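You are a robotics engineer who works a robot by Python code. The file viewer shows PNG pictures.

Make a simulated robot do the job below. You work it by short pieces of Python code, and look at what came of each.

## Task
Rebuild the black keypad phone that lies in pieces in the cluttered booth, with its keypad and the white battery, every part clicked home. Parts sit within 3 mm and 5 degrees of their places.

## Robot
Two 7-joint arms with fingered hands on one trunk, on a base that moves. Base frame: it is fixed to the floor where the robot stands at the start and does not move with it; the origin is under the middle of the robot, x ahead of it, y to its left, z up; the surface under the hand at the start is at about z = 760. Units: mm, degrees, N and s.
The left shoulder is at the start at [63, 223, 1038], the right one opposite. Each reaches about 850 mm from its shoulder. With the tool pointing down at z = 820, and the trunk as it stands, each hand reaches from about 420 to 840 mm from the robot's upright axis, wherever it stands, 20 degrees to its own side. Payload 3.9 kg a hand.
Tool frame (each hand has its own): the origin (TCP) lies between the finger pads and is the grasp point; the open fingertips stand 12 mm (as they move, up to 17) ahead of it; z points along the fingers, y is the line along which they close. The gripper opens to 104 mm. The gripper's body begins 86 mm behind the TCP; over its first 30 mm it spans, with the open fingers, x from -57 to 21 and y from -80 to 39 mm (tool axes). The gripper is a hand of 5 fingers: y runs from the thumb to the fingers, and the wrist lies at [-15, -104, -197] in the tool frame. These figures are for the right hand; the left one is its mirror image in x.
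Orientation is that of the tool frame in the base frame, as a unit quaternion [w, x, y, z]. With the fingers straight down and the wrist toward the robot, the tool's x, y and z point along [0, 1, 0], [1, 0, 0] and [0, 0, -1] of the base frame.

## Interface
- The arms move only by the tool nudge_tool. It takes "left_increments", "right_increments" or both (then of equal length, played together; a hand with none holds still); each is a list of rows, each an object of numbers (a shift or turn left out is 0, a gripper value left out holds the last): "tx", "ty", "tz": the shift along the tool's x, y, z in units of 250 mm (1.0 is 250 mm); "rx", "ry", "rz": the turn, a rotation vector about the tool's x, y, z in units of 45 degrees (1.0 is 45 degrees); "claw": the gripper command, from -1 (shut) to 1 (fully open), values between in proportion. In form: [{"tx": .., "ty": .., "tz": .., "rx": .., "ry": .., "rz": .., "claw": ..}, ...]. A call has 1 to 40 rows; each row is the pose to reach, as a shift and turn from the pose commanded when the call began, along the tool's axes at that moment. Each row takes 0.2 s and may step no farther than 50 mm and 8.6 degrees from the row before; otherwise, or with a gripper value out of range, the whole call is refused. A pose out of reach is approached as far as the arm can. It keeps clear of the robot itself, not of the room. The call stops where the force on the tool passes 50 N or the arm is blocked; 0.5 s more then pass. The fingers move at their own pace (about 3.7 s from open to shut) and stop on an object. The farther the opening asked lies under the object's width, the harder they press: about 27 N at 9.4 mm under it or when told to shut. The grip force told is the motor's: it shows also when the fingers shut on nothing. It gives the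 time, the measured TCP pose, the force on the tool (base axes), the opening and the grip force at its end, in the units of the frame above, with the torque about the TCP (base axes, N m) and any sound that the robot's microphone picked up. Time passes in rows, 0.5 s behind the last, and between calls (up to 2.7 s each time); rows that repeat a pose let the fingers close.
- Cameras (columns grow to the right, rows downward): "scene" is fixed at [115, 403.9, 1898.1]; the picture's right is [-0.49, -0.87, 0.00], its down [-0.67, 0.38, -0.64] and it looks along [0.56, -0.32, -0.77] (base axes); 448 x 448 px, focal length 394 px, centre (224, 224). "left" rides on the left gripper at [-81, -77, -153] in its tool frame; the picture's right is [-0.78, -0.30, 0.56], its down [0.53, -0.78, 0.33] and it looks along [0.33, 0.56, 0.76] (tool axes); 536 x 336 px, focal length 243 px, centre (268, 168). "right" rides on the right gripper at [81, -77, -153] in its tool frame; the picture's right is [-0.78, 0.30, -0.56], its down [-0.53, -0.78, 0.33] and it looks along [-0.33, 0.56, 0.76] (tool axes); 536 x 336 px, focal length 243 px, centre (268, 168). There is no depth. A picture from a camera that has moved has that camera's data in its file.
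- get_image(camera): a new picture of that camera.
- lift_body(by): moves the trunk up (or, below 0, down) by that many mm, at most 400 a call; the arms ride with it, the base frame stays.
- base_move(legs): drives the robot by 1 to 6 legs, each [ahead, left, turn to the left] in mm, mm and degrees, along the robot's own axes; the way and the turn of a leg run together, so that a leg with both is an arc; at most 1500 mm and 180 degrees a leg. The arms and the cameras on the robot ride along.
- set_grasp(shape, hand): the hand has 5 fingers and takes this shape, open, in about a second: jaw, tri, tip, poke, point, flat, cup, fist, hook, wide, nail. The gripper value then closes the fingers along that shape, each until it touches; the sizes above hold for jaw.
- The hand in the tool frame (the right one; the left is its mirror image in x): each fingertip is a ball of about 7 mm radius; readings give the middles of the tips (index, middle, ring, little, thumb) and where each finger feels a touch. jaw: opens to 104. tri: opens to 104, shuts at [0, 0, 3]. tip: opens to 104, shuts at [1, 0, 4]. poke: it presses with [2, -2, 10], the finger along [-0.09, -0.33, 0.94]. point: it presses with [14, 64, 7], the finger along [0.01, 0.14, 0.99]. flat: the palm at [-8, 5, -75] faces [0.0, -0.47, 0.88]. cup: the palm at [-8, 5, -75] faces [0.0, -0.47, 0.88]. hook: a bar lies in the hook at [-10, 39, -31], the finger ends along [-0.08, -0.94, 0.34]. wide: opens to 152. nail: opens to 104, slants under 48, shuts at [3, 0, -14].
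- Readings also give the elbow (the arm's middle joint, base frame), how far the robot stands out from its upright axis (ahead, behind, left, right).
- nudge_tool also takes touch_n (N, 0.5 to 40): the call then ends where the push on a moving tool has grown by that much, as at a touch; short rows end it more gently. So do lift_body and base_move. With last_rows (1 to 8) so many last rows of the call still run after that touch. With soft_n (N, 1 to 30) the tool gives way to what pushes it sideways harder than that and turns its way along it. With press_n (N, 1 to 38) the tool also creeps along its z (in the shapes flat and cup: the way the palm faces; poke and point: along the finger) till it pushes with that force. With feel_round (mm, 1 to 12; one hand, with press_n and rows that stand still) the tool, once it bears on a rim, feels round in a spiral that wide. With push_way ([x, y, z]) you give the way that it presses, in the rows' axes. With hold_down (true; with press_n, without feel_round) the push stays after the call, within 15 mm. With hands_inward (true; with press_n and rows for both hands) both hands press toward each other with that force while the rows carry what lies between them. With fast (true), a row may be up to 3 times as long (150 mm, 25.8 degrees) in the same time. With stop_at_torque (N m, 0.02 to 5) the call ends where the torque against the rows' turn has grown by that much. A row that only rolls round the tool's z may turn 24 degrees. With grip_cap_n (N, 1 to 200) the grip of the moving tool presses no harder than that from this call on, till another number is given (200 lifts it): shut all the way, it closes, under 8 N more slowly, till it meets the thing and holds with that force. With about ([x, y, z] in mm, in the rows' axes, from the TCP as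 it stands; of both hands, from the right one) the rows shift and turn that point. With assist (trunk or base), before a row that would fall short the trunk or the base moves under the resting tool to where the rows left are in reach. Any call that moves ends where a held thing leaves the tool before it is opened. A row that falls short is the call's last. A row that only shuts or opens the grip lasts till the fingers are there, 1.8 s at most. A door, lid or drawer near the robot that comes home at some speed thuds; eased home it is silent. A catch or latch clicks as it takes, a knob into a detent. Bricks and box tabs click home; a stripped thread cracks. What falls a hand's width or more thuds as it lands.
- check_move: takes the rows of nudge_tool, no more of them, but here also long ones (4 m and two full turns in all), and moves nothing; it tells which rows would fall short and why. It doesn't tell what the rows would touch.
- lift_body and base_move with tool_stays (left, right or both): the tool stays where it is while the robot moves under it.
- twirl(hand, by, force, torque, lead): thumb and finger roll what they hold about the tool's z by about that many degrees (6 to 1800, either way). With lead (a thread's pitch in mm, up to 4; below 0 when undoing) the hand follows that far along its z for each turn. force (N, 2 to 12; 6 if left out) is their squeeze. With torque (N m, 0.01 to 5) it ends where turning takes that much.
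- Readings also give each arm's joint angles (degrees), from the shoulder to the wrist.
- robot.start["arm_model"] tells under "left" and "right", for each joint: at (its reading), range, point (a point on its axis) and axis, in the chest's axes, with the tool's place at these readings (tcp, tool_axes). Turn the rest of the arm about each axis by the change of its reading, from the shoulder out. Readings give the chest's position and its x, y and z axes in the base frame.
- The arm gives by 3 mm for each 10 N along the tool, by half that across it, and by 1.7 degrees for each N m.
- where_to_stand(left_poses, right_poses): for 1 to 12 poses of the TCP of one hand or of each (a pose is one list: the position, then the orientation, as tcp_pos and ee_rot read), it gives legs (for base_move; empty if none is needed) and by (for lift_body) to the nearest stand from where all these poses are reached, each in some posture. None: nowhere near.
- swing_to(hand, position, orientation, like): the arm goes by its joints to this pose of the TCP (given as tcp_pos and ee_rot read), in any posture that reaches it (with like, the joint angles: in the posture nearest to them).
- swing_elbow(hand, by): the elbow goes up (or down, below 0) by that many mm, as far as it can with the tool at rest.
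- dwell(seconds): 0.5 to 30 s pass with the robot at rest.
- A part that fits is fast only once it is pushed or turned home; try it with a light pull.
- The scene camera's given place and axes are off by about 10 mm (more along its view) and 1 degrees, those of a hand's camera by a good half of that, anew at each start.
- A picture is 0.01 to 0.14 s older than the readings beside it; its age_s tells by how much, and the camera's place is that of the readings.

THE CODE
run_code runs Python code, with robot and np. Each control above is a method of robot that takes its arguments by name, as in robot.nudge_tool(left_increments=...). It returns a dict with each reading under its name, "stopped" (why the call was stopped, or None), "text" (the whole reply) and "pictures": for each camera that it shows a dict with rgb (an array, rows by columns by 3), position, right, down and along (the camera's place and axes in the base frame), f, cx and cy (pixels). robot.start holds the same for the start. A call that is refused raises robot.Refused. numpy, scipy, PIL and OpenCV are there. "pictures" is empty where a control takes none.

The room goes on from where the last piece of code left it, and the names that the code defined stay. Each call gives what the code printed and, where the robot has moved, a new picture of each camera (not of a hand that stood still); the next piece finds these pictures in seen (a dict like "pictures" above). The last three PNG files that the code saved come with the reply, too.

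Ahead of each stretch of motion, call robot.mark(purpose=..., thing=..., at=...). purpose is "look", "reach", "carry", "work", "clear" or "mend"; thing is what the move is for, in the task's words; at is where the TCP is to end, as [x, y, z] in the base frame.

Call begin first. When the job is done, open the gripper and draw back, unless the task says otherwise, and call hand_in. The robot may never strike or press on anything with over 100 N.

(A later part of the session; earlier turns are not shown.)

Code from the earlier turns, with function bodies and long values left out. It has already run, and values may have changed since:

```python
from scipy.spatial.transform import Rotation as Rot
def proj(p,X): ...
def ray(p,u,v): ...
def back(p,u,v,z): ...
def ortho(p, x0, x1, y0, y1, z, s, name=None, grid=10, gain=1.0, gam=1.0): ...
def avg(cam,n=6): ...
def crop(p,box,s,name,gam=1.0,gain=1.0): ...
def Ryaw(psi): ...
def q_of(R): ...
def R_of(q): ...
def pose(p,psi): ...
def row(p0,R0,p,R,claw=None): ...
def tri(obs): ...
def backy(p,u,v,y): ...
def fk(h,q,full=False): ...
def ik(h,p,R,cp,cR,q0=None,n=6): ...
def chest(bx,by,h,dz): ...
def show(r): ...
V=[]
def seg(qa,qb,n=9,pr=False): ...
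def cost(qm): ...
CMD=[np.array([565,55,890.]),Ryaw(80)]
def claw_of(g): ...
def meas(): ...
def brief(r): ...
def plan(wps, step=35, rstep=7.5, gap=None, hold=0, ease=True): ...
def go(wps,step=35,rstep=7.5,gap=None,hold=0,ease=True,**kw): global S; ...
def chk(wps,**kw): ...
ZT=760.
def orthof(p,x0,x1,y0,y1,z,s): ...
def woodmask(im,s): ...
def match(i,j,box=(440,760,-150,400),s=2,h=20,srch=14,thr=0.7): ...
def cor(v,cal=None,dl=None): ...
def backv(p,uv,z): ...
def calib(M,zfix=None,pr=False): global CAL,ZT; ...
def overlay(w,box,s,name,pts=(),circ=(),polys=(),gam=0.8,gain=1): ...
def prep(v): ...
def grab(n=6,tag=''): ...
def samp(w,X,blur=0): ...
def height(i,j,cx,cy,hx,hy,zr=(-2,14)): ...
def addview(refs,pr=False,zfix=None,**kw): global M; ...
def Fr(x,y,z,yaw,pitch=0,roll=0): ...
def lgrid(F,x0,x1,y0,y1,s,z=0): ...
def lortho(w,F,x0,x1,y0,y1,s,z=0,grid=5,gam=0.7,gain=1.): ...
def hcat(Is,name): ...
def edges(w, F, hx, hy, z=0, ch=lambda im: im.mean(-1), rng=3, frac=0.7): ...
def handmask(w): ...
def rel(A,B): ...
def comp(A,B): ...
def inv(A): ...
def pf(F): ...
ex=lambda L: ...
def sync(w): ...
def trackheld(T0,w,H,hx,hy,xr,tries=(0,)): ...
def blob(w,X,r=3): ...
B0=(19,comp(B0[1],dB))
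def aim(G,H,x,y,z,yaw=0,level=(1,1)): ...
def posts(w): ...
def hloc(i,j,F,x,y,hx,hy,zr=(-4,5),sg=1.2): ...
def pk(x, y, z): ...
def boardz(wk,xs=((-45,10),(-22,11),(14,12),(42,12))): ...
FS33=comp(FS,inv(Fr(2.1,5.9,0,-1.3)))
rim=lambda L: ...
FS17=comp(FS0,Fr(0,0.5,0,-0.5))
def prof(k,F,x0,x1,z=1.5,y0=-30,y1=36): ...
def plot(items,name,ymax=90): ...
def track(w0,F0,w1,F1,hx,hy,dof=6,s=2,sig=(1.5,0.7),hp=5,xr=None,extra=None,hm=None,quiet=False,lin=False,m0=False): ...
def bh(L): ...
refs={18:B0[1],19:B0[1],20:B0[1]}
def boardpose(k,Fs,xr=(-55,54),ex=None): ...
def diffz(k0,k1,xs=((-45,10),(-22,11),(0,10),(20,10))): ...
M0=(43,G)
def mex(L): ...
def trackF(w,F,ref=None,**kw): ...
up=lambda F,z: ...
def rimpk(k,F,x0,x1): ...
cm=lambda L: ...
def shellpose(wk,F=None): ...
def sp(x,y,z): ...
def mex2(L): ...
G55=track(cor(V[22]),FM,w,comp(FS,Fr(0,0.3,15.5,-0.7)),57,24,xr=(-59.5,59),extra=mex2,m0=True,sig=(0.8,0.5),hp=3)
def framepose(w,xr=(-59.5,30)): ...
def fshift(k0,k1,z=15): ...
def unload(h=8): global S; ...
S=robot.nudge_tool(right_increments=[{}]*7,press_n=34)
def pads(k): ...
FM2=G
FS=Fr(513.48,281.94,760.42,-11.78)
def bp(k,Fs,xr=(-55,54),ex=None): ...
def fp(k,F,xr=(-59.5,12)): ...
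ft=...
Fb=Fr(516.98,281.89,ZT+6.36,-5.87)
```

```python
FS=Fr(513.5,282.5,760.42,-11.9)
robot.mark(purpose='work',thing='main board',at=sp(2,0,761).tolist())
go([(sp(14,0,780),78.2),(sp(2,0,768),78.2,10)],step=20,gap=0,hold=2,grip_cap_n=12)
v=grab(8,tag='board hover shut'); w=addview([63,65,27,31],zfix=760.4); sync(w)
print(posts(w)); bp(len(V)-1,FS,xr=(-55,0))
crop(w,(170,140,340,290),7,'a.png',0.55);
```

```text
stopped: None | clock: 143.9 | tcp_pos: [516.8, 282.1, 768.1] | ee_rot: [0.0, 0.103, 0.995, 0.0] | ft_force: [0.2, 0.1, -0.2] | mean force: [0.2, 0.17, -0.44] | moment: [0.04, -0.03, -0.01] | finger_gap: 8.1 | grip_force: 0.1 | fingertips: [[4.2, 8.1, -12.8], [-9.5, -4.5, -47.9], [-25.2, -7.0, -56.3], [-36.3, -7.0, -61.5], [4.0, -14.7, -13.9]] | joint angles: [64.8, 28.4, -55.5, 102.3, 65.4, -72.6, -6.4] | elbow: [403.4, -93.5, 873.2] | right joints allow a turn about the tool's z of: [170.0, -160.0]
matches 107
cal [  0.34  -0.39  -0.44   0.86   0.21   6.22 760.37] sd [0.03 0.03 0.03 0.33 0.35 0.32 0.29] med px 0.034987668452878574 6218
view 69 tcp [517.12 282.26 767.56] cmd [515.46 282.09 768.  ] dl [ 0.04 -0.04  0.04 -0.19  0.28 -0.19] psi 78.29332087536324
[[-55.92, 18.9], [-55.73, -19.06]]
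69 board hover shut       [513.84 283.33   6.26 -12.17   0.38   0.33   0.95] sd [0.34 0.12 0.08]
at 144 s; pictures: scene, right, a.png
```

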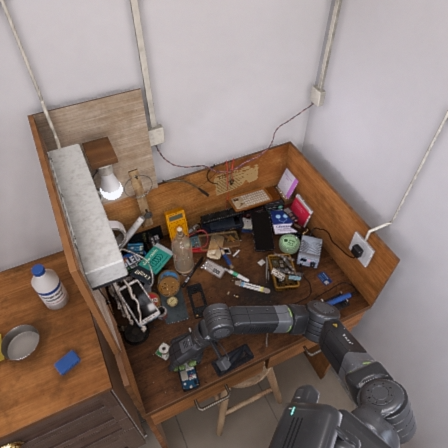

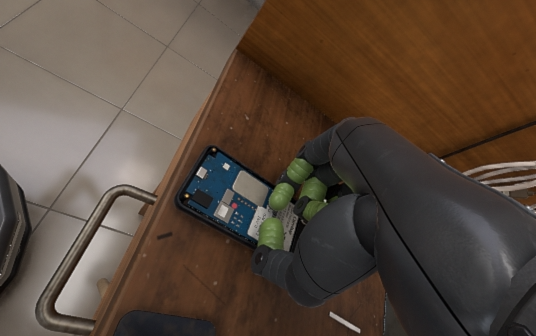

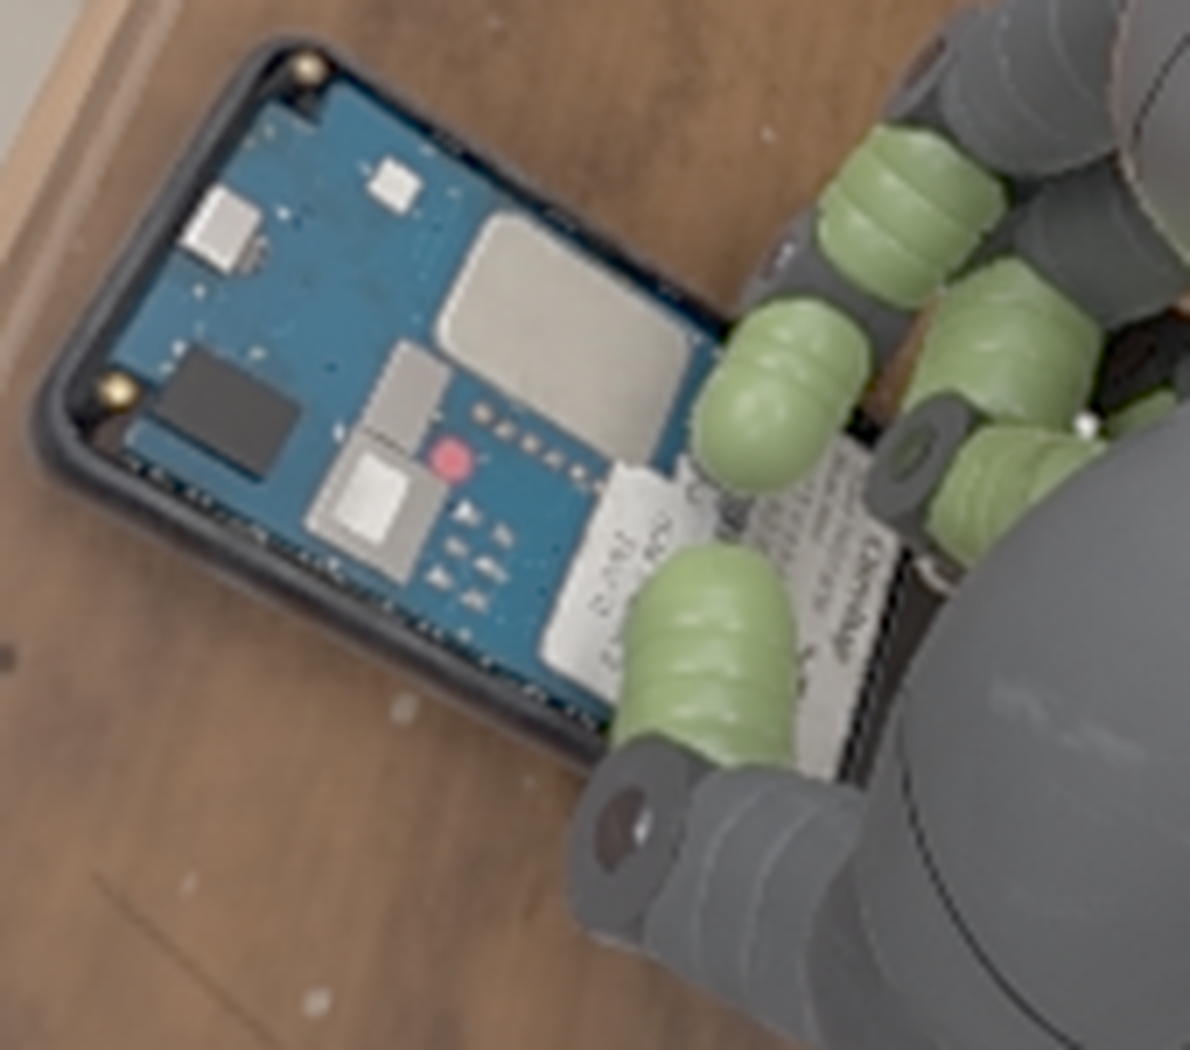

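```python
Fb=Fr(513.5,283,ZT+7,-12.3)
print(' '*8,[f[0] for f in ft])
for i,j in ((68,69),(69,68)):
    print(i,j,[hloc(i,j,Fb,x,y,hx,hy,sg=2.0) for n,x,y,hx,hy in ft])
print('table checks',[hloc(69,68,Fr(513.5,283,ZT,-12.3),x,y,8,8,sg=2.0) for x,y in ((-50,-40),(-20,-38),(-20,42),(-40,45),(0,50))])
print('posts',[hloc(69,68,Fr(513.5,282.5,ZT+11,-11.9),-55.9,y,2.5,2.5,sg=2.0) for y in (19,-19)])
print('logo',hloc(69,68,Fb,24,4,3,7,sg=2.0),'can',hloc(69,68,Fb,-29,11,6,10,sg=2.0),'red',hloc(69,68,Fb,-24,-7,3.5,3.5,sg=2.0))
print('on table: logo',hloc(19,18,B0[1],24,4,3,7,sg=2.0),'can',hloc(19,18,B0[1],-29,11,6,10,sg=2.0),hloc(23,24,refs[23],-29,11,6,10,sg=2.0),'red',hloc(19,18,B0[1],-24,-7,3.5,3.5,sg=2.0),hloc(23,24,refs[23],-24,-7,3.5,3.5,sg=2.0))
for i,j in ((27,17),(12,17),(14,17),(13,17),(15,17)):
    print('keypad',i,j,[hloc(i,j,up(FS17,3.5),x,-14,4,4,sg=2.0) for x in (-47,-39,-32,-24,-15,-8)])
```

```text
['usb', 'chip', 'blk', 'sd', 'sim', 'dots', 'txt', 'bar', 'qr', 'logo', 'ring', 'spk']
68 69 ['8.50(0.99)', '7.85(1.00)', '7.70(0.93)', '8.05(0.85)', '6.95(0.86)', '6.80(0.96)', '5.75(0.59)', '8.30(0.71)', '8.85(0.01)', '7.35(0.53)', '11.50(0.28)', '3.55(0.36)']
69 68 ['8.65(0.99)', '7.90(1.00)', '7.20(0.92)', '7.85(0.85)', '6.95(0.86)', '6.95(0.96)', '7.95(0.60)', '7.95(0.73)', '11.95(0.38)', '9.45(0.65)', '8.10(0.25)', '11.95(0.55)']
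table checks ['0.25(0.98)', '-0.55(0.99)', '-0.25(0.91)', '0.00(0.96)', '-0.60(0.67)']
posts ['11.65(0.92)', '11.45(0.93)']
logo 8.55(0.96) can 7.55(0.99) red 7.05(0.94)
on table: logo 2.60(0.96) can 2.70(1.00) 2.80(0.99) red 2.35(0.95) 2.15(0.93)
keypad 27 17 ['-0.05(0.32)', '8.45(0.35)', '1.90(0.36)', '-0.45(0.43)', '4.10(0.58)', '8.50(0.47)']
keypad 12 17 ['1.25(0.98)', '2.10(0.97)', '3.20(0.95)', '0.50(0.84)', '2.55(0.83)', '1.75(0.98)']
keypad 14 17 ['1.80(0.97)', '2.60(0.98)', '2.10(0.98)', '1.30(0.99)', '8.50(0.10)', '1.05(0.46)']
keypad 13 17 ['2.20(0.97)', '6.75(0.74)', '-0.40(0.72)', '8.50(0.08)', '8.50(0.41)', '2.25(0.86)']
keypad 15 17 ['1.85(0.91)', '3.05(0.96)', '4.10(0.92)', '-0.05(0.42)', '1.20(0.41)', '1.55(0.58)']
at 144 s; pictures: none, as the robot has not moved
```

```python
def press(n,rows=4,**kw):
    global S
    S=robot.nudge_tool(right_increments=[{'tx':0.}]*rows,press_n=n,**kw); brief(S)
def bshift(k0,k1):
    w0,w1=cor(V[k0]),cor(V[k1]); F6=up(FS,7.5)
    Gs=track(w0,up(FS,5),w1,up(FS,5),0,29,dof=3,xr=(-64,-5),extra=lambda L:((L[...,1]<-23.3)|(L[...,1]>25.5)|(L[...,0]<-58.5)),quiet=True,lin=True,m0=True); print('shell',pf(rel(up(FS,5),Gs)))
    for xc,h in ((-47,8),(-30,8),(-14,8)):
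        Gk=track(w0,comp(F6,Fr(xc,0,0,0)),w1,comp(up(Gs,2.5),Fr(xc,0,0,0)),h,19,dof=2,quiet=True,lin=True,m0=True,sig=(1.5,1)); print('  ',xc,(rel(Gs,Gk)[0]-[xc,0,0])[:2],round(track.ncc,2))
    Gk=track(w0,comp(F6,Fr(24,4,0,0)),w1,comp(up(Gs,2.5),Fr(24,4,0,0)),5,6,dof=2,quiet=True,lin=True,sig=(1.5,1)); print('   24',(rel(Gs,Gk)[0]-[24,4,0])[:2],round(track.ncc,2))
press(6)
v=grab(8,tag='board 6N'); w=addview([69,63,31],zfix=760.4)
try: bshift(69,len(V)-1)
except Exception as e: print(e)
print(posts(w)); bp(len(V)-1,FS,xr=(-55,0))
crop(w,(170,140,340,290),7,'a.png',0.55);
```

```text
stopped: None | clock: 145.3 | tcp_pos: [518.6, 282.1, 760.1] | ee_rot: [-0.001, 0.103, 0.995, 0.003] | ft_force: [-0.2, -0.6, 3.3] | mean force: [0.38, 0.47, 1.88] | moment: [-0.02, 0.04, -0.01] | finger_gap: 0.2 | grip_force: 11.4 | fingertips: [[6.7, 2.2, -14.1], [-8.8, -3.5, -52.2], [-24.5, -6.9, -60.2], [-37.2, -6.8, -66.6], [2.4, -7.1, -15.0]] | joint angles: [64.0, 28.4, -55.7, 101.8, 64.8, -71.6, -7.0] | elbow: [400.3, -94.8, 871.2] | right joints allow a turn about the tool's z of: [90.0, -160.0] | heard: snap
matches 84
cal [  0.34  -0.38  -0.43   0.86   0.22   6.21 760.38] sd [0.03 0.03 0.03 0.33 0.35 0.32 0.29] med px 0.03493945509992037 6302
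view 70 tcp [517.67 283.01 760.26] cmd [517.12 282.26 767.56] dl [-0.06 -0.03  0.01 -0.6   0.02  0.27] psi 78.21888197861583
shell [-0.8  -1.28  0.  ] ypr [0.14 0.   0.  ]
   -47 [-0.16 -0.57] 0.99
   -30 [-0.28 -0.49] 0.99
   -14 [-0.24 -0.56] 0.99
   24 [-0.56 -0.38] 0.99
[[-56.74, 17.58], [-56.66, -20.46]]
70 board 6N               [512.73 281.98   5.47 -12.37   0.1    0.08   0.95] sd [0.36 0.18 0.13]
at 145 s; pictures: scene, right, a.png
```

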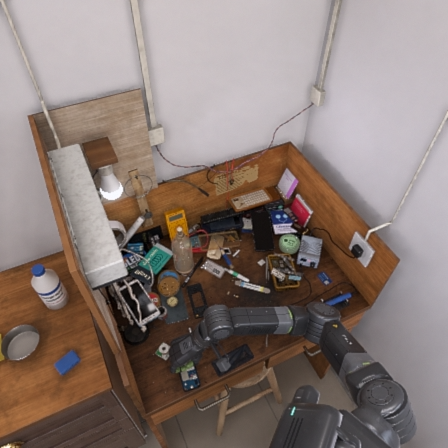

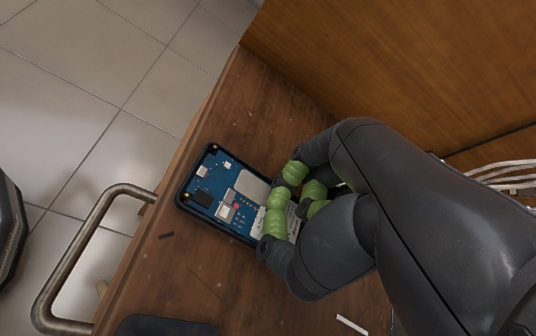

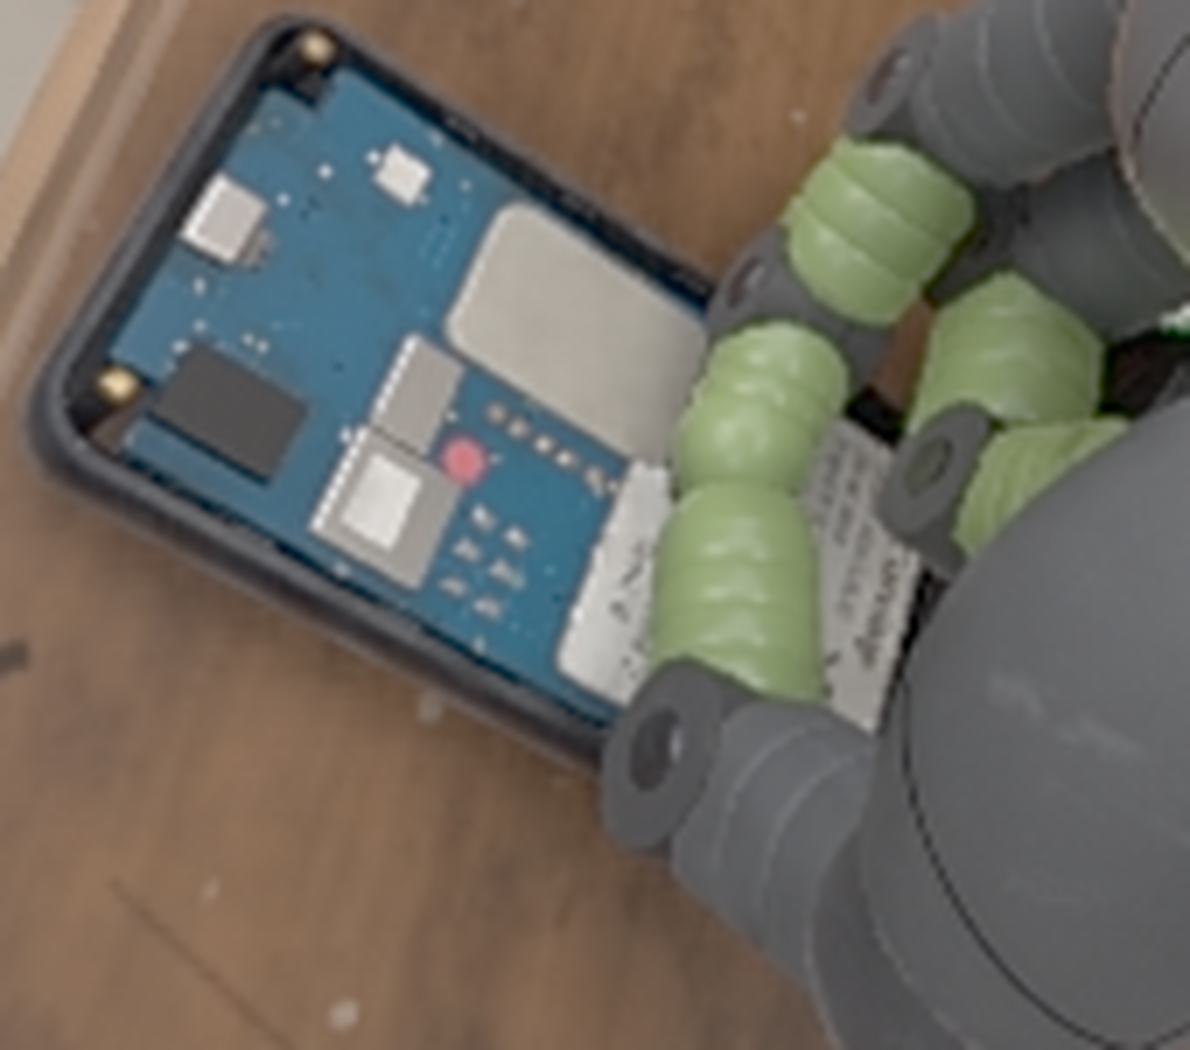

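```python
FS=comp(FS,Fr(-0.8,-1.35,0,0.14))
press(14,rows=5)
v=grab(8,tag='board 14N'); w=addview([69,70,31],zfix=760.4)
bshift(70,len(V)-1)
print(posts(w)); bp(len(V)-1,FS,xr=(-55,0))
crop(w,(170,140,340,290),7,'a.png',0.55);
```

```text
stopped: None | clock: 146.9 | tcp_pos: [517.1, 285.5, 760.5] | ee_rot: [-0.002, 0.102, 0.995, 0.004] | ft_force: [-1.3, -1.7, 12.3] | mean force: [0.3, -1.16, 11.64] | moment: [0.07, 0.06, -0.02] | finger_gap: 0.2 | grip_force: 12.1 | fingertips: [[4.8, 2.2, -14.8], [-8.9, -2.9, -57.8], [-24.9, -4.7, -62.4], [-35.4, -5.7, -68.6], [1.6, -7.9, -16.5]] | touch: [[5.1, 1.0, -10.6], -, -, -, -] | joint angles: [63.9, 28.3, -55.7, 101.5, 64.9, -71.3, -7.3] | elbow: [401.8, -92.9, 868.6] | right joints allow a turn about the tool's z of: [90.0, -160.0]
matches 93
cal [  0.34  -0.38  -0.43   0.86   0.24   6.22 760.38] sd [0.03 0.03 0.03 0.33 0.35 0.32 0.29] med px 0.03478785318780011 6395
view 71 tcp [517.19 283.73 759.1 ] cmd [517.12 282.26 767.56] dl [ 0.01 -0.09  0.01 -0.17 -1.04 -0.9 ] psi 78.31138966583956
shell [1.69 1.05 0.  ] ypr [0.29 0.   0.  ]
   -47 [-0.13 -0.03] 1.0
   -30 [-0.05 -0.03] 0.99
   -14 [-0.12 -0.04] 0.98
   24 [-0.3  -0.19] 1.0
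[[-54.23, 19.9], [-54.13, -18.21]]
71 board 14N              [514.56 282.76   5.52 -11.81   0.48   0.18   0.94] sd [0.4  0.14 0.12]
at 147 s; pictures: scene, a.png
```

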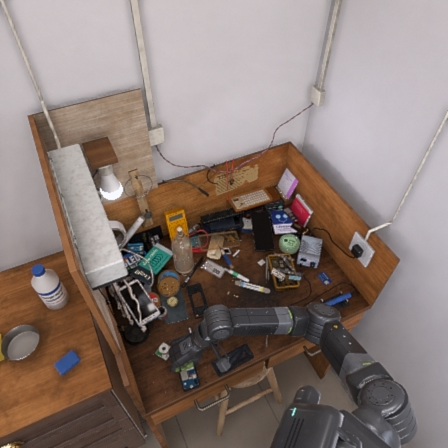

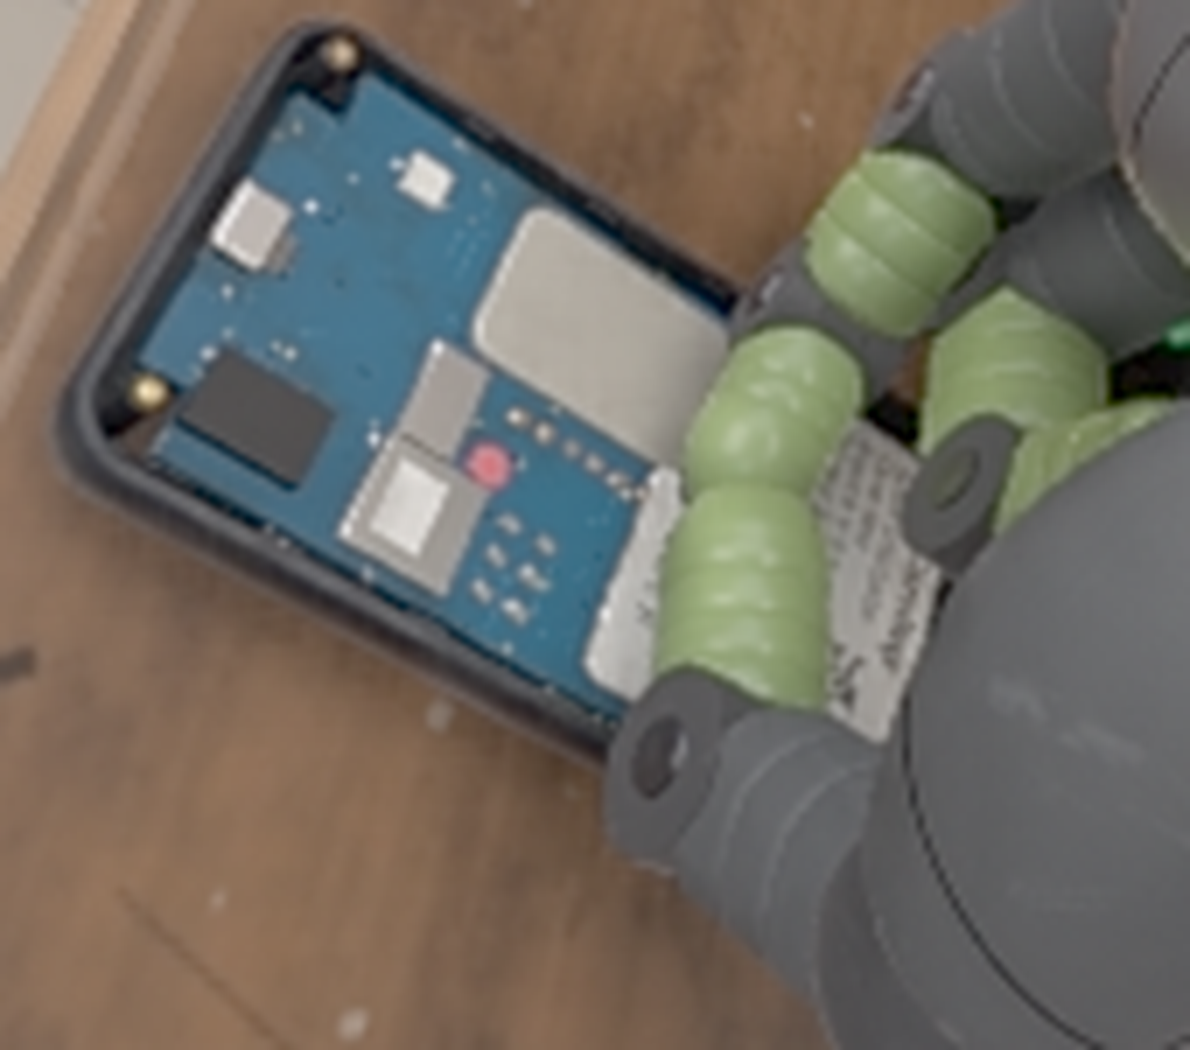

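```python
FS=comp(FS,Fr(1.69,1.05,0,0.29))
press(35,rows=7)
v=grab(8,tag='board 35N'); w=addview([69,70,71],zfix=760.4)
bshift(71,len(V)-1)
print(posts(w)); bp(len(V)-1,FS,xr=(-55,0))
crop(w,(170,140,340,290),7,'a.png',0.55);
```

```text
stopped: None | clock: 148.4 | tcp_pos: [519.5, 283.9, 758.3] | ee_rot: [0.002, 0.103, 0.995, 0.013] | ft_force: [2.3, -3.5, 33.8] | mean force: [0.97, -2.98, 28.55] | moment: [0.21, 0.16, -0.12] | finger_gap: 0.5 | grip_force: 11.7 | fingertips: [[6.3, 2.7, -16.6], [-8.7, -1.8, -59.7], [-25.1, -4.2, -65.2], [-36.3, -5.6, -70.0], [3.3, -8.0, -17.6]] | touch: [[7.0, 0.2, -10.9], -, -, -, -] | joint angles: [63.3, 28.3, -55.4, 101.1, 64.6, -70.1, -7.8] | elbow: [398.3, -92.7, 868.3] | right joints allow a turn about the tool's z of: [90.0, -160.0]
matches 94
cal [  0.34  -0.38  -0.43   0.85   0.23   6.21 760.38] sd [0.03 0.03 0.03 0.33 0.35 0.32 0.29] med px 0.03483589048236273 6489
view 72 tcp [519.5  284.63 757.99] cmd [517.12 282.26 767.56] dl [-0.01 -0.   -0.08 -0.26  0.32  0.07] psi 78.01495299590222
shell [-0.04 -0.02  0.  ] ypr [-0.  0.  0.]
   -47 [-0.01  0.04] 1.0
   -30 [ 0.01 -0.  ] 0.99
   -14 [-0.05  0.04] 0.98
   24 [-0.05  0.  ] 0.99
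[[-55.88, 19.14], [-55.9, -18.94]]
72 board 35N              [514.66 283.02   4.94 -11.75   0.65   0.47   0.94] sd [0.32 0.18 0.12]
at 148 s; pictures: scene, a.png
```

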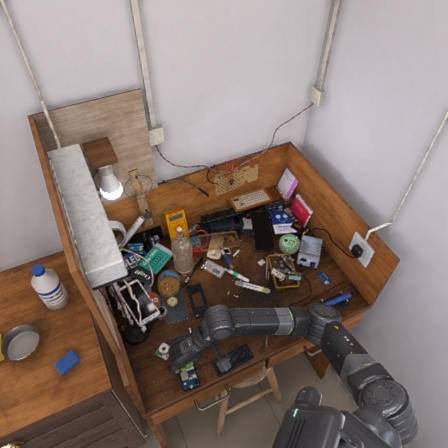

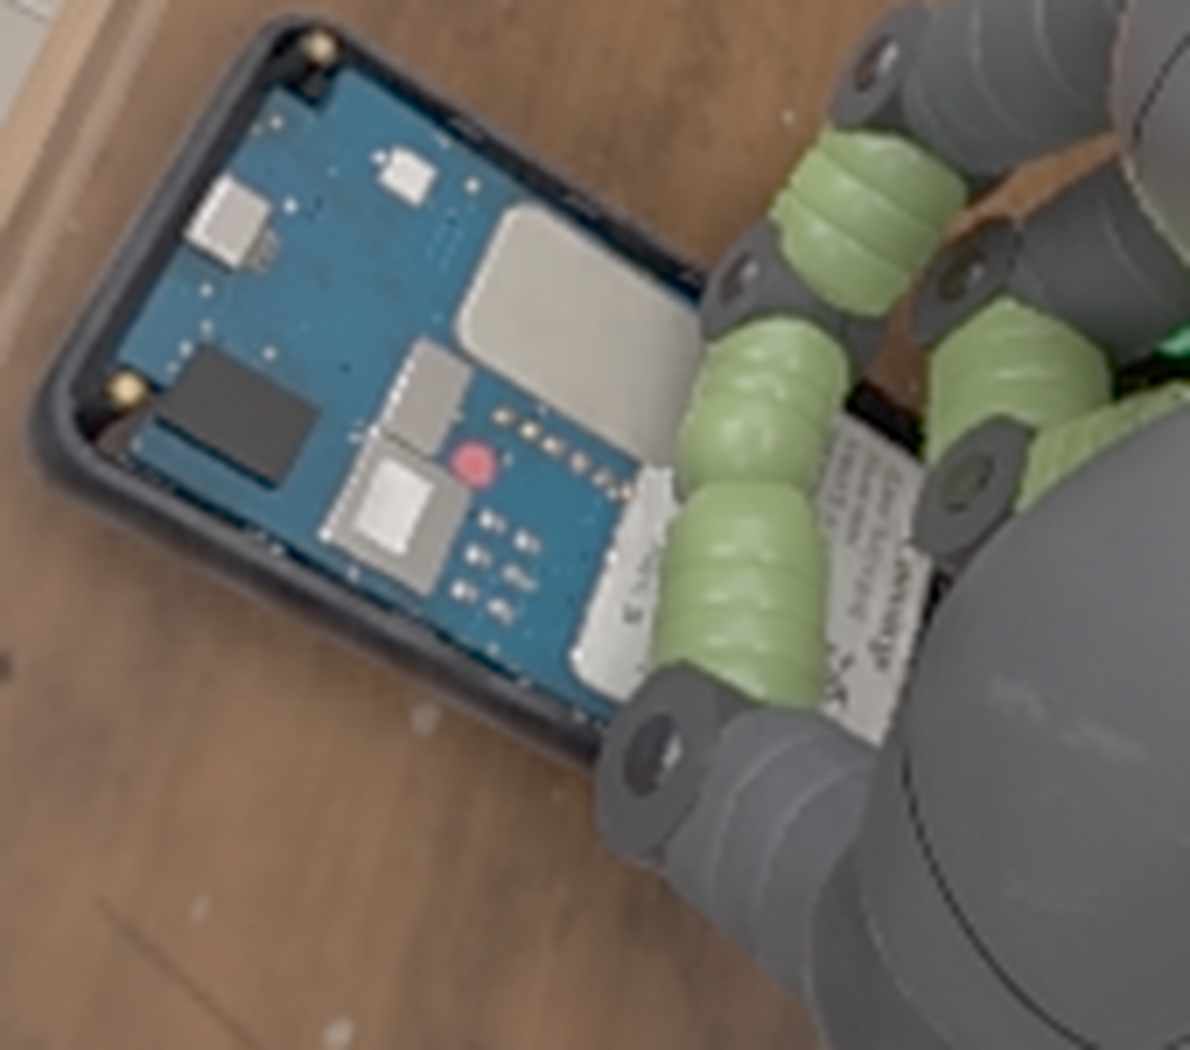

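```python
unload(6)
v=grab(8,tag='board unloaded'); w=addview([69,70,71],zfix=760.4); sync(w)
bshift(72,len(V)-1)
print(posts(w)); bp(len(V)-1,FS,xr=(-55,0))
crop(w,(170,140,340,290),7,'a.png',0.55);
```

```text
stopped: None | clock: 149.5 | tcp_pos: [515.0, 282.2, 761.5] | ee_rot: [-0.002, 0.103, 0.995, -0.001] | ft_force: [0.1, 0.4, 0.0] | moment: [-0.01, 0.01, -0.01] | finger_gap: 0.2 | grip_force: 11.8 | fingertips: [[6.6, 3.0, -13.9], [-8.7, -1.8, -59.7], [-25.1, -4.2, -65.2], [-36.3, -5.6, -70.0], [3.2, -7.5, -15.2]] | joint angles: [64.2, 28.4, -55.5, 102.0, 65.1, -72.4, -6.8] | elbow: [402.0, -94.2, 871.5] | right joints allow a turn about the tool's z of: [170.0, -160.0] | heard: pop
matches 90
cal [  0.34  -0.38  -0.43   0.86   0.23   6.22 760.37] sd [0.03 0.03 0.03 0.33 0.35 0.32 0.29] med px 0.034644255073024446 6579
view 73 tcp [516.71 281.8  761.75] cmd [517.12 282.26 767.56] dl [-0.04  0.04  0.04  0.82 -0.25  0.09] psi 78.27447797314976
shell [-1.21 -0.85  0.  ] ypr [0.52 0.   0.  ]
   -47 [0.08 0.55] 0.99
   -30 [-0.11  0.08] 0.99
   -14 [-0.22 -0.13] 0.99
   24 [-0.87 -0.65] 0.99
[[-57.38, 18.07], [-57.23, -20.06]]
73 board unloaded         [512.71 281.87   5.01 -11.7    2.67  -0.1    0.93] sd [0.37 0.13 0.11]
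at 150 s; pictures: scene, right, a.png
```

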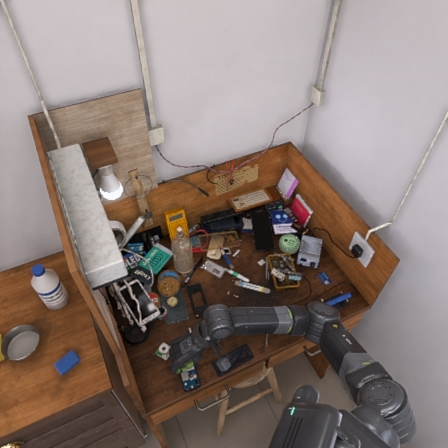

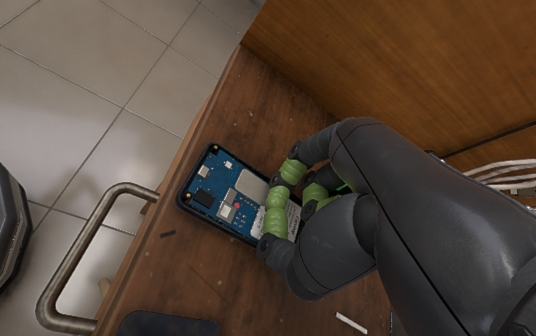

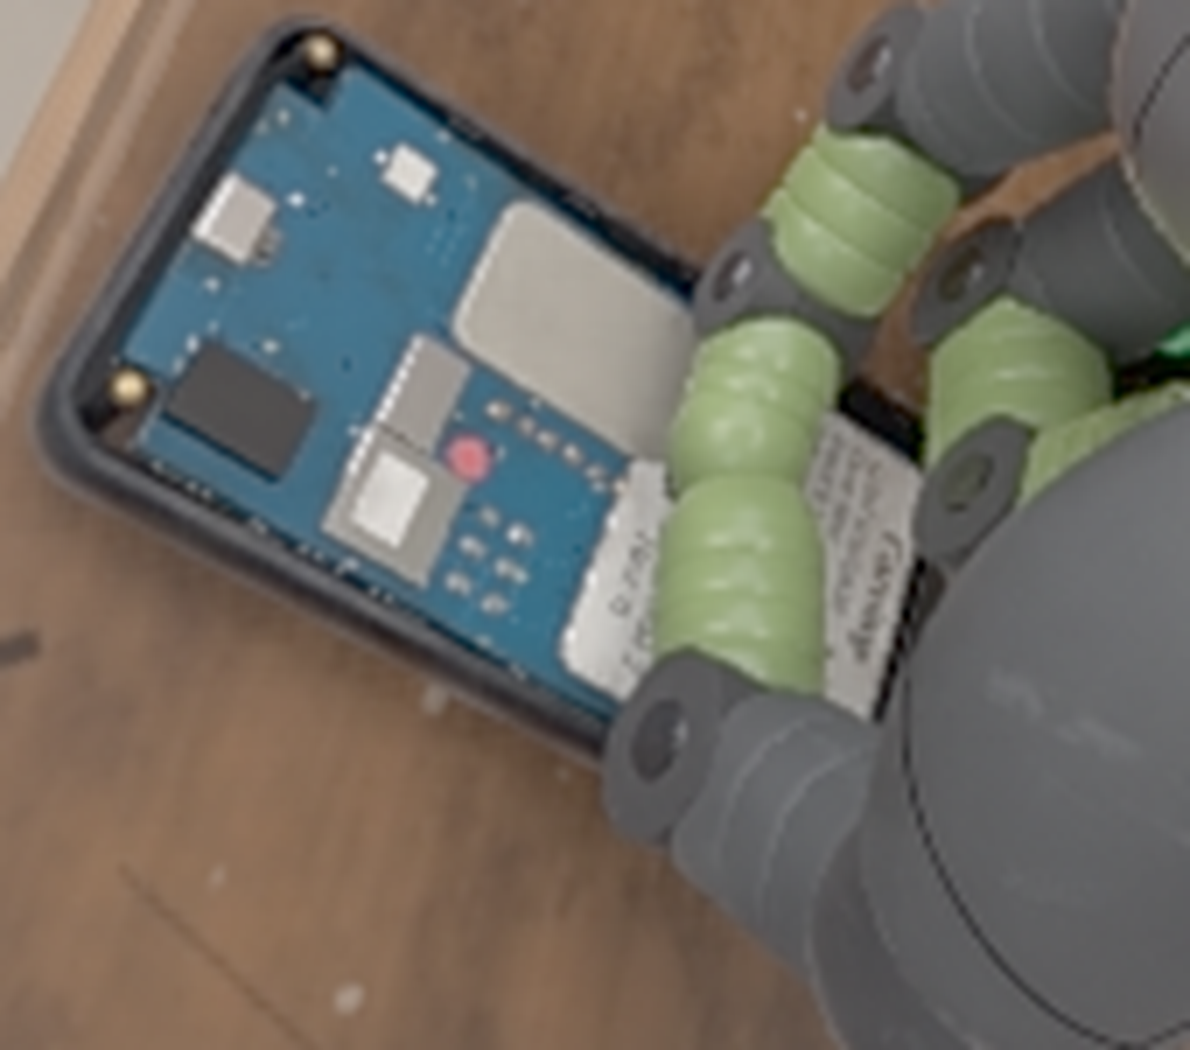

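```python
FS=comp(FS,Fr(-1.4,-0.8,0,0.3))
for k in (32,34,37,38,40,15,16): 
    c_=cor(V[k]); print(k,V[k]['tag'],round(c_['tcp'][2]-V[k]['tips'][0][2]-ZT-7,2))
robot.mark(purpose='mend',thing='main board',at=sp(-31,0,760.5).tolist())
go([(sp(0,0,769),78.2),(sp(-31,0,768),78.2),(sp(-31,0,764),78.2,8)],step=14)
press(5,rows=3)
v=grab(8,tag='board low tap'); w=addview([34,59,62,69],zfix=760.4); sync(w)
print(posts(w))
```

```text
32 board pressed 7.42
34 board pressed bottom 8.47
37 top 2.5N 8.23
38 top 6N 7.65
40 mid 2.5N 8.14
15 poke key 3.92
16 poke key2 4.67
stopped: None | clock: 150.9 | tcp_pos: [481.2, 287.6, 763.7] | ee_rot: [-0.002, 0.102, 0.995, -0.001] | ft_force: [0.3, -0.2, -0.6] | moment: [-0.01, 0.01, 0.01] | finger_gap: 0.2 | grip_force: 3.1 | fingertips: [[4.7, 4.4, -13.7], [-8.8, -2.7, -53.8], [-24.7, -5.8, -61.5], [-37.4, -6.8, -67.5], [2.1, -8.0, -15.7]] | joint angles: [62.7, 28.5, -56.6, 108.9, 61.7, -73.8, -0.5] | elbow: [395.6, -96.1, 864.9] | right joints allow a turn about the tool's z of: [80.0, -180.0]
stopped: None | clock: 151.7 | tcp_pos: [480.6, 288.7, 759.6] | ee_rot: [-0.002, 0.103, 0.995, 0.0] | ft_force: [-0.2, -0.3, 3.4] | mean force: [-0.01, 0.15, 1.43] | moment: [0.02, 0.03, 0.0] | finger_gap: 0.2 | grip_force: 3.0 | fingertips: [[5.5, 3.1, -14.5], [-8.8, -2.7, -53.8], [-24.7, -5.8, -61.5], [-37.4, -6.8, -67.5], [2.1, -8.0, -15.7]] | touch: [[6.1, 3.5, -9.7], -, -, -, -] | joint angles: [62.3, 28.5, -56.8, 108.5, 61.4, -73.2, -0.8] | elbow: [394.1, -92.8, 860.5] | right joints allow a turn about the tool's z of: [80.0, -180.0]
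matches 36
cal [  0.34  -0.38  -0.44   0.87   0.22   6.22 760.37] sd [0.03 0.03 0.03 0.33 0.35 0.32 0.29] med px 0.03462378961756493 6615
view 74 tcp [481.55 288.58 760.45] cmd [482.36 287.53 764.  ] dl [-0.04 -0.01  0.05  0.24 -0.    0.56] psi 78.27979725146628
[[-55.86, 18.88], [-56.06, -19.11]]
at 152 s; pictures: scene, right
```

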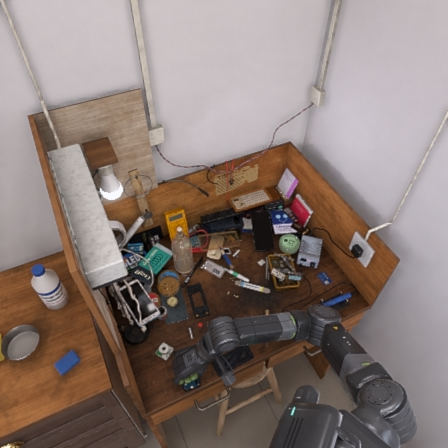

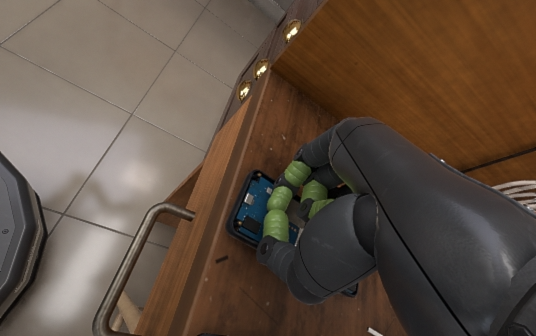

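```python
def lowshift(k0,k1):
    w0,w1=cor(V[k0]),cor(V[k1]); p0,p1=np.array(posts(w0)),np.array(posts(w1)); d=(p1-p0).mean(0)
    F_=comp(FS,Fr(-53,0,8,0)); Gk=track(w0,F_,w1,comp(F_,Fr(d[0],d[1],0,0)),4.5,13,dof=2,quiet=True,lin=True,sig=(1.5,1)); print('posts moved',d,'usb rel',rel(F_,Gk)[0][:2]-d,round(track.ncc,2))
lowshift(73,74); lowshift(72,74)
press(8,rows=3)
v=grab(8,tag='board low tap 8'); w=addview([34,59,62,74],zfix=760.4); sync(w)
lowshift(74,75)
hcat([crop(cor(V[k]),(215,160,370,310),4.3,'a.png',0.55) for k in (74,75)],'a.png')
```

```text
posts moved [-0.05 -0.22] usb rel [-0.62 -0.53] 0.98
posts moved [-1.46 -1.33] usb rel [-0.39 -0.18] 0.98
stopped: None | clock: 152.9 | tcp_pos: [480.6, 289.8, 759.8] | ee_rot: [-0.002, 0.101, 0.995, 0.004] | ft_force: [0.0, 0.7, 6.9] | mean force: [-0.01, 0.22, 6.73] | moment: [0.06, 0.06, 0.0] | finger_gap: 0.2 | grip_force: 11.6 | fingertips: [[4.1, 2.7, -14.4], [-8.2, -2.9, -56.6], [-24.6, -5.0, -64.1], [-36.6, -5.8, -69.9], [2.8, -6.5, -15.8]] | joint angles: [62.0, 28.6, -56.7, 108.5, 61.4, -72.7, -1.0] | elbow: [394.4, -93.6, 863.2] | right joints allow a turn about the tool's z of: [80.0, -170.0]
matches 38
cal [  0.34  -0.38  -0.44   0.89   0.22   6.22 760.37] sd [0.03 0.03 0.03 0.33 0.35 0.32 0.29] med px 0.034620711037424826 6653
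view 75 tcp [481.37 288.97 759.71] cmd [481.55 288.58 760.45] dl [-0.   -0.02 -0.05  0.65 -0.41  0.35] psi 78.29042707402893
posts moved [ 0.11 -0.11] usb rel [0.14 0.1 ] 1.0
at 153 s; pictures: scene, a.png
```

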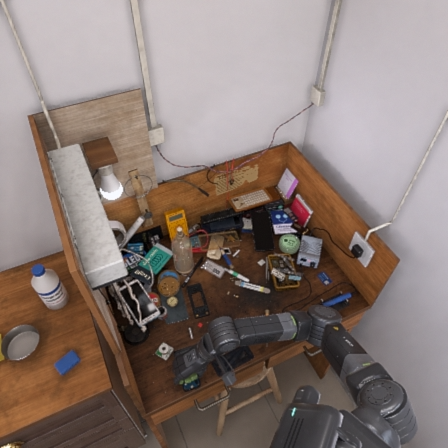

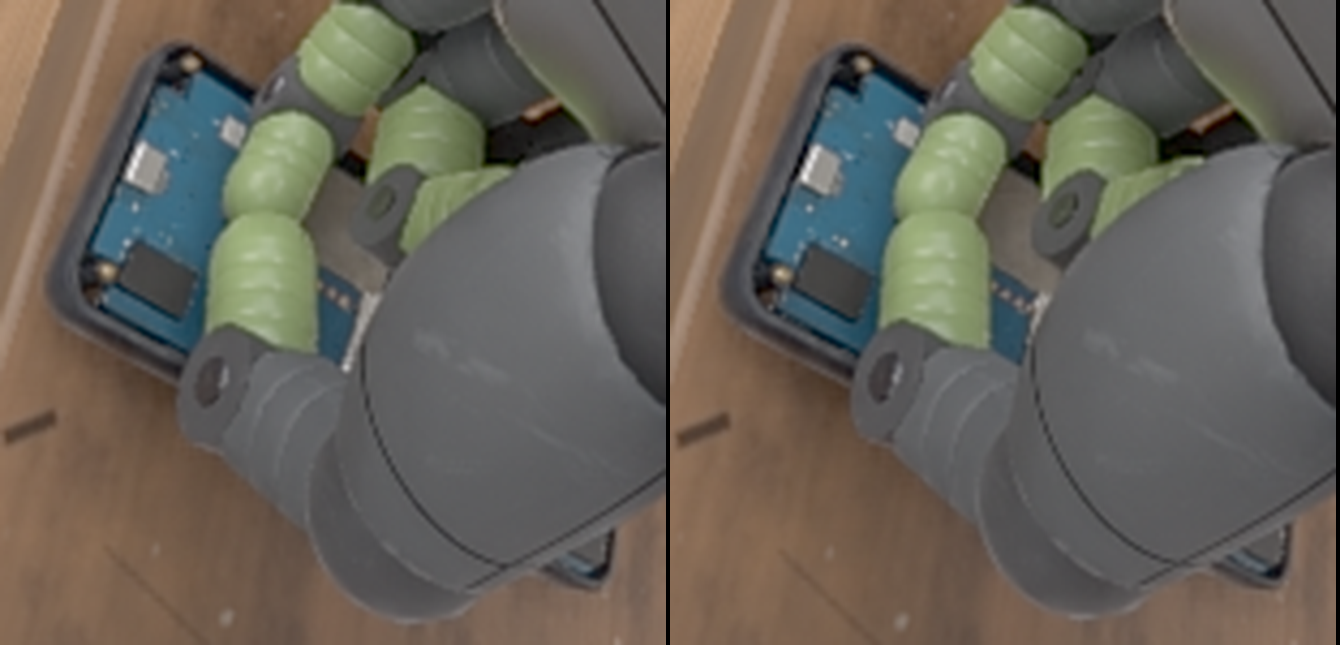

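```python
FS=comp(FS,Fr(0,-0.15,0,0))
robot.mark(purpose='mend',thing='main board',at=sp(38,0,764).tolist())
CMD[0][2]-=3.6
go([(sp(-30,0,772),78.2,9),(sp(5,0,778),78.2),(sp(38,0,773),78.3,12)],step=20,gap=51)
v=grab(8,tag='board top hover'); w=addview([36,37,55,56,68],zfix=760.4); sync(w)
print(posts(w)); o=bp(len(V)-1,FS)
crop(w,(120,110,320,290),6.5,'a.png',0.55);
```

```text
stopped: None | clock: 155.2 | tcp_pos: [549.4, 274.0, 773.4] | ee_rot: [-0.001, 0.103, 0.995, -0.004] | ft_force: [-0.3, -0.3, -0.2] | moment: [0.04, 0.03, -0.03] | finger_gap: 50.5 | grip_force: 0.1 | fingertips: [[0.3, 33.3, -12.0], [-8.2, -4.1, -46.9], [-25.1, -6.4, -55.6], [-36.5, -8.1, -61.9], [0.2, -34.2, -12.8]] | joint angles: [66.9, 27.6, -53.9, 95.6, 68.3, -73.3, -12.1] | elbow: [408.4, -87.9, 882.8] | right joints allow a turn about the tool's z of: [90.0, -150.0]
matches 246
cal [  0.34  -0.39  -0.44   0.89   0.2    6.23 760.36] sd [0.03 0.03 0.03 0.33 0.35 0.32 0.29] med px 0.03421899843688511 6899
view 76 tcp [550.39 274.38 773.04] cmd [550.03 274.01 773.  ] dl [-0.08 -0.08  0.01  0.7   0.32  0.01] psi 78.24252666603259
[[-56.68, 17.97], [-55.95, -20.08]]
76 board top hover        [511.88 281.15   7.71 -10.47  -0.33  -0.09   0.99] sd [0.05 0.19 0.11]
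at 155 s; pictures: scene, right, a.png
```

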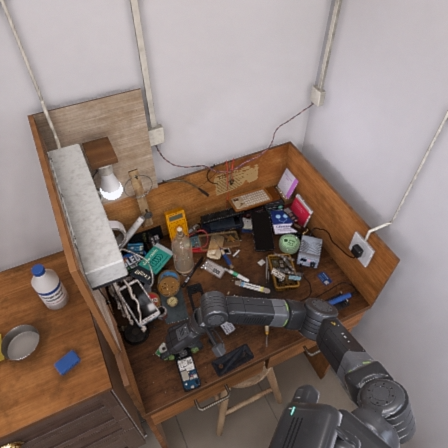

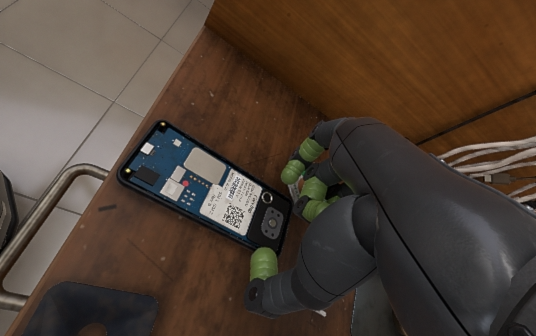

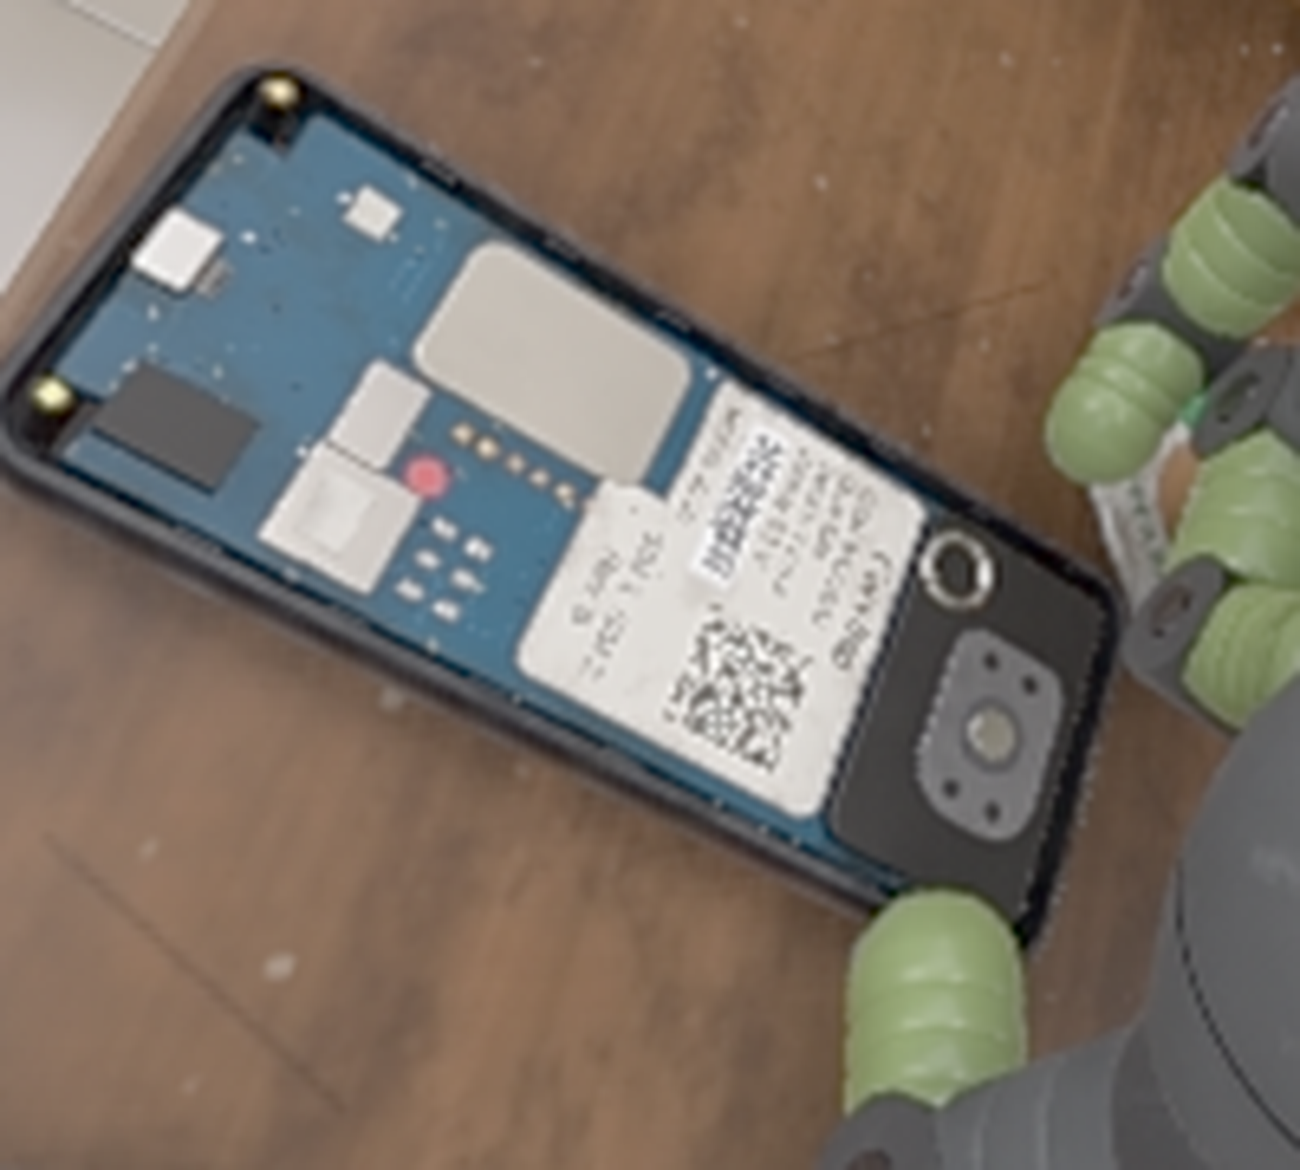

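```python
FB=Fr(o[0],o[1],ZT+7.7,o[3])
pp=np.array([[-56.68, 17.97], [-55.95, -20.08]]); 
FS=Fr(512.3,281.1,760.42,-10.6); print(posts(w))
pt=FB[0]+FB[1]@[37,0,0]; pt[2]=766.3
go([(pt,79.5)],step=4,gap=46,hold=1)
v=grab(8,tag='speaker astride'); w=addview([76,37,56,58],zfix=760.4); sync(w)
print(posts(w)); o=bp(len(V)-1,FS,xr=(-55,30))
print([ (FB[1].T@(w['tcp']+w['R']@t-FB[0])).round(1) for t in w['tips'][[0,4]]])
crop(w,(150,130,320,290),7,'a.png',0.55);
```

```text
[[-56.11, 18.89], [-55.76, -19.17]]
stopped: None | clock: 156.0 | tcp_pos: [549.0, 274.9, 764.8] | ee_rot: [0.002, 0.092, 0.996, 0.0] | ft_force: [-0.2, -0.8, -0.7] | moment: [0.03, 0.01, -0.03] | finger_gap: 45.5 | grip_force: 0.0 | fingertips: [[0.8, 29.4, -14.9], [-9.3, -4.5, -47.1], [-25.1, -6.4, -55.6], [-36.5, -8.1, -61.9], [1.1, -29.8, -14.9]] | joint angles: [65.7, 27.9, -54.0, 95.5, 68.5, -72.0, -14.1] | elbow: [401.5, -91.4, 876.3] | right joints allow a turn about the tool's z of: [180.0, -150.0]
matches 186
cal [  0.34  -0.38  -0.44   0.89   0.21   6.22 760.37] sd [0.03 0.03 0.03 0.33 0.35 0.32 0.29] med px 0.0340028003734125 7085
view 77 tcp [548.93 273.77 764.24] cmd [548.27 274.43 766.3 ] dl [-0.02 -0.02  0.01 -0.51 -0.52 -0.27] psi 79.4304961704216
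[[-56.05, 18.89], [-55.81, -19.16]]
77 speaker astride        [511.88 281.17   7.77 -10.35  -0.18  -0.03   0.99] sd [0.09 0.27 0.15]
[array([37. , 28.9, 11.1]), array([ 36.6, -30.3,  11.1])]
at 156 s; pictures: scene, right, a.png
```

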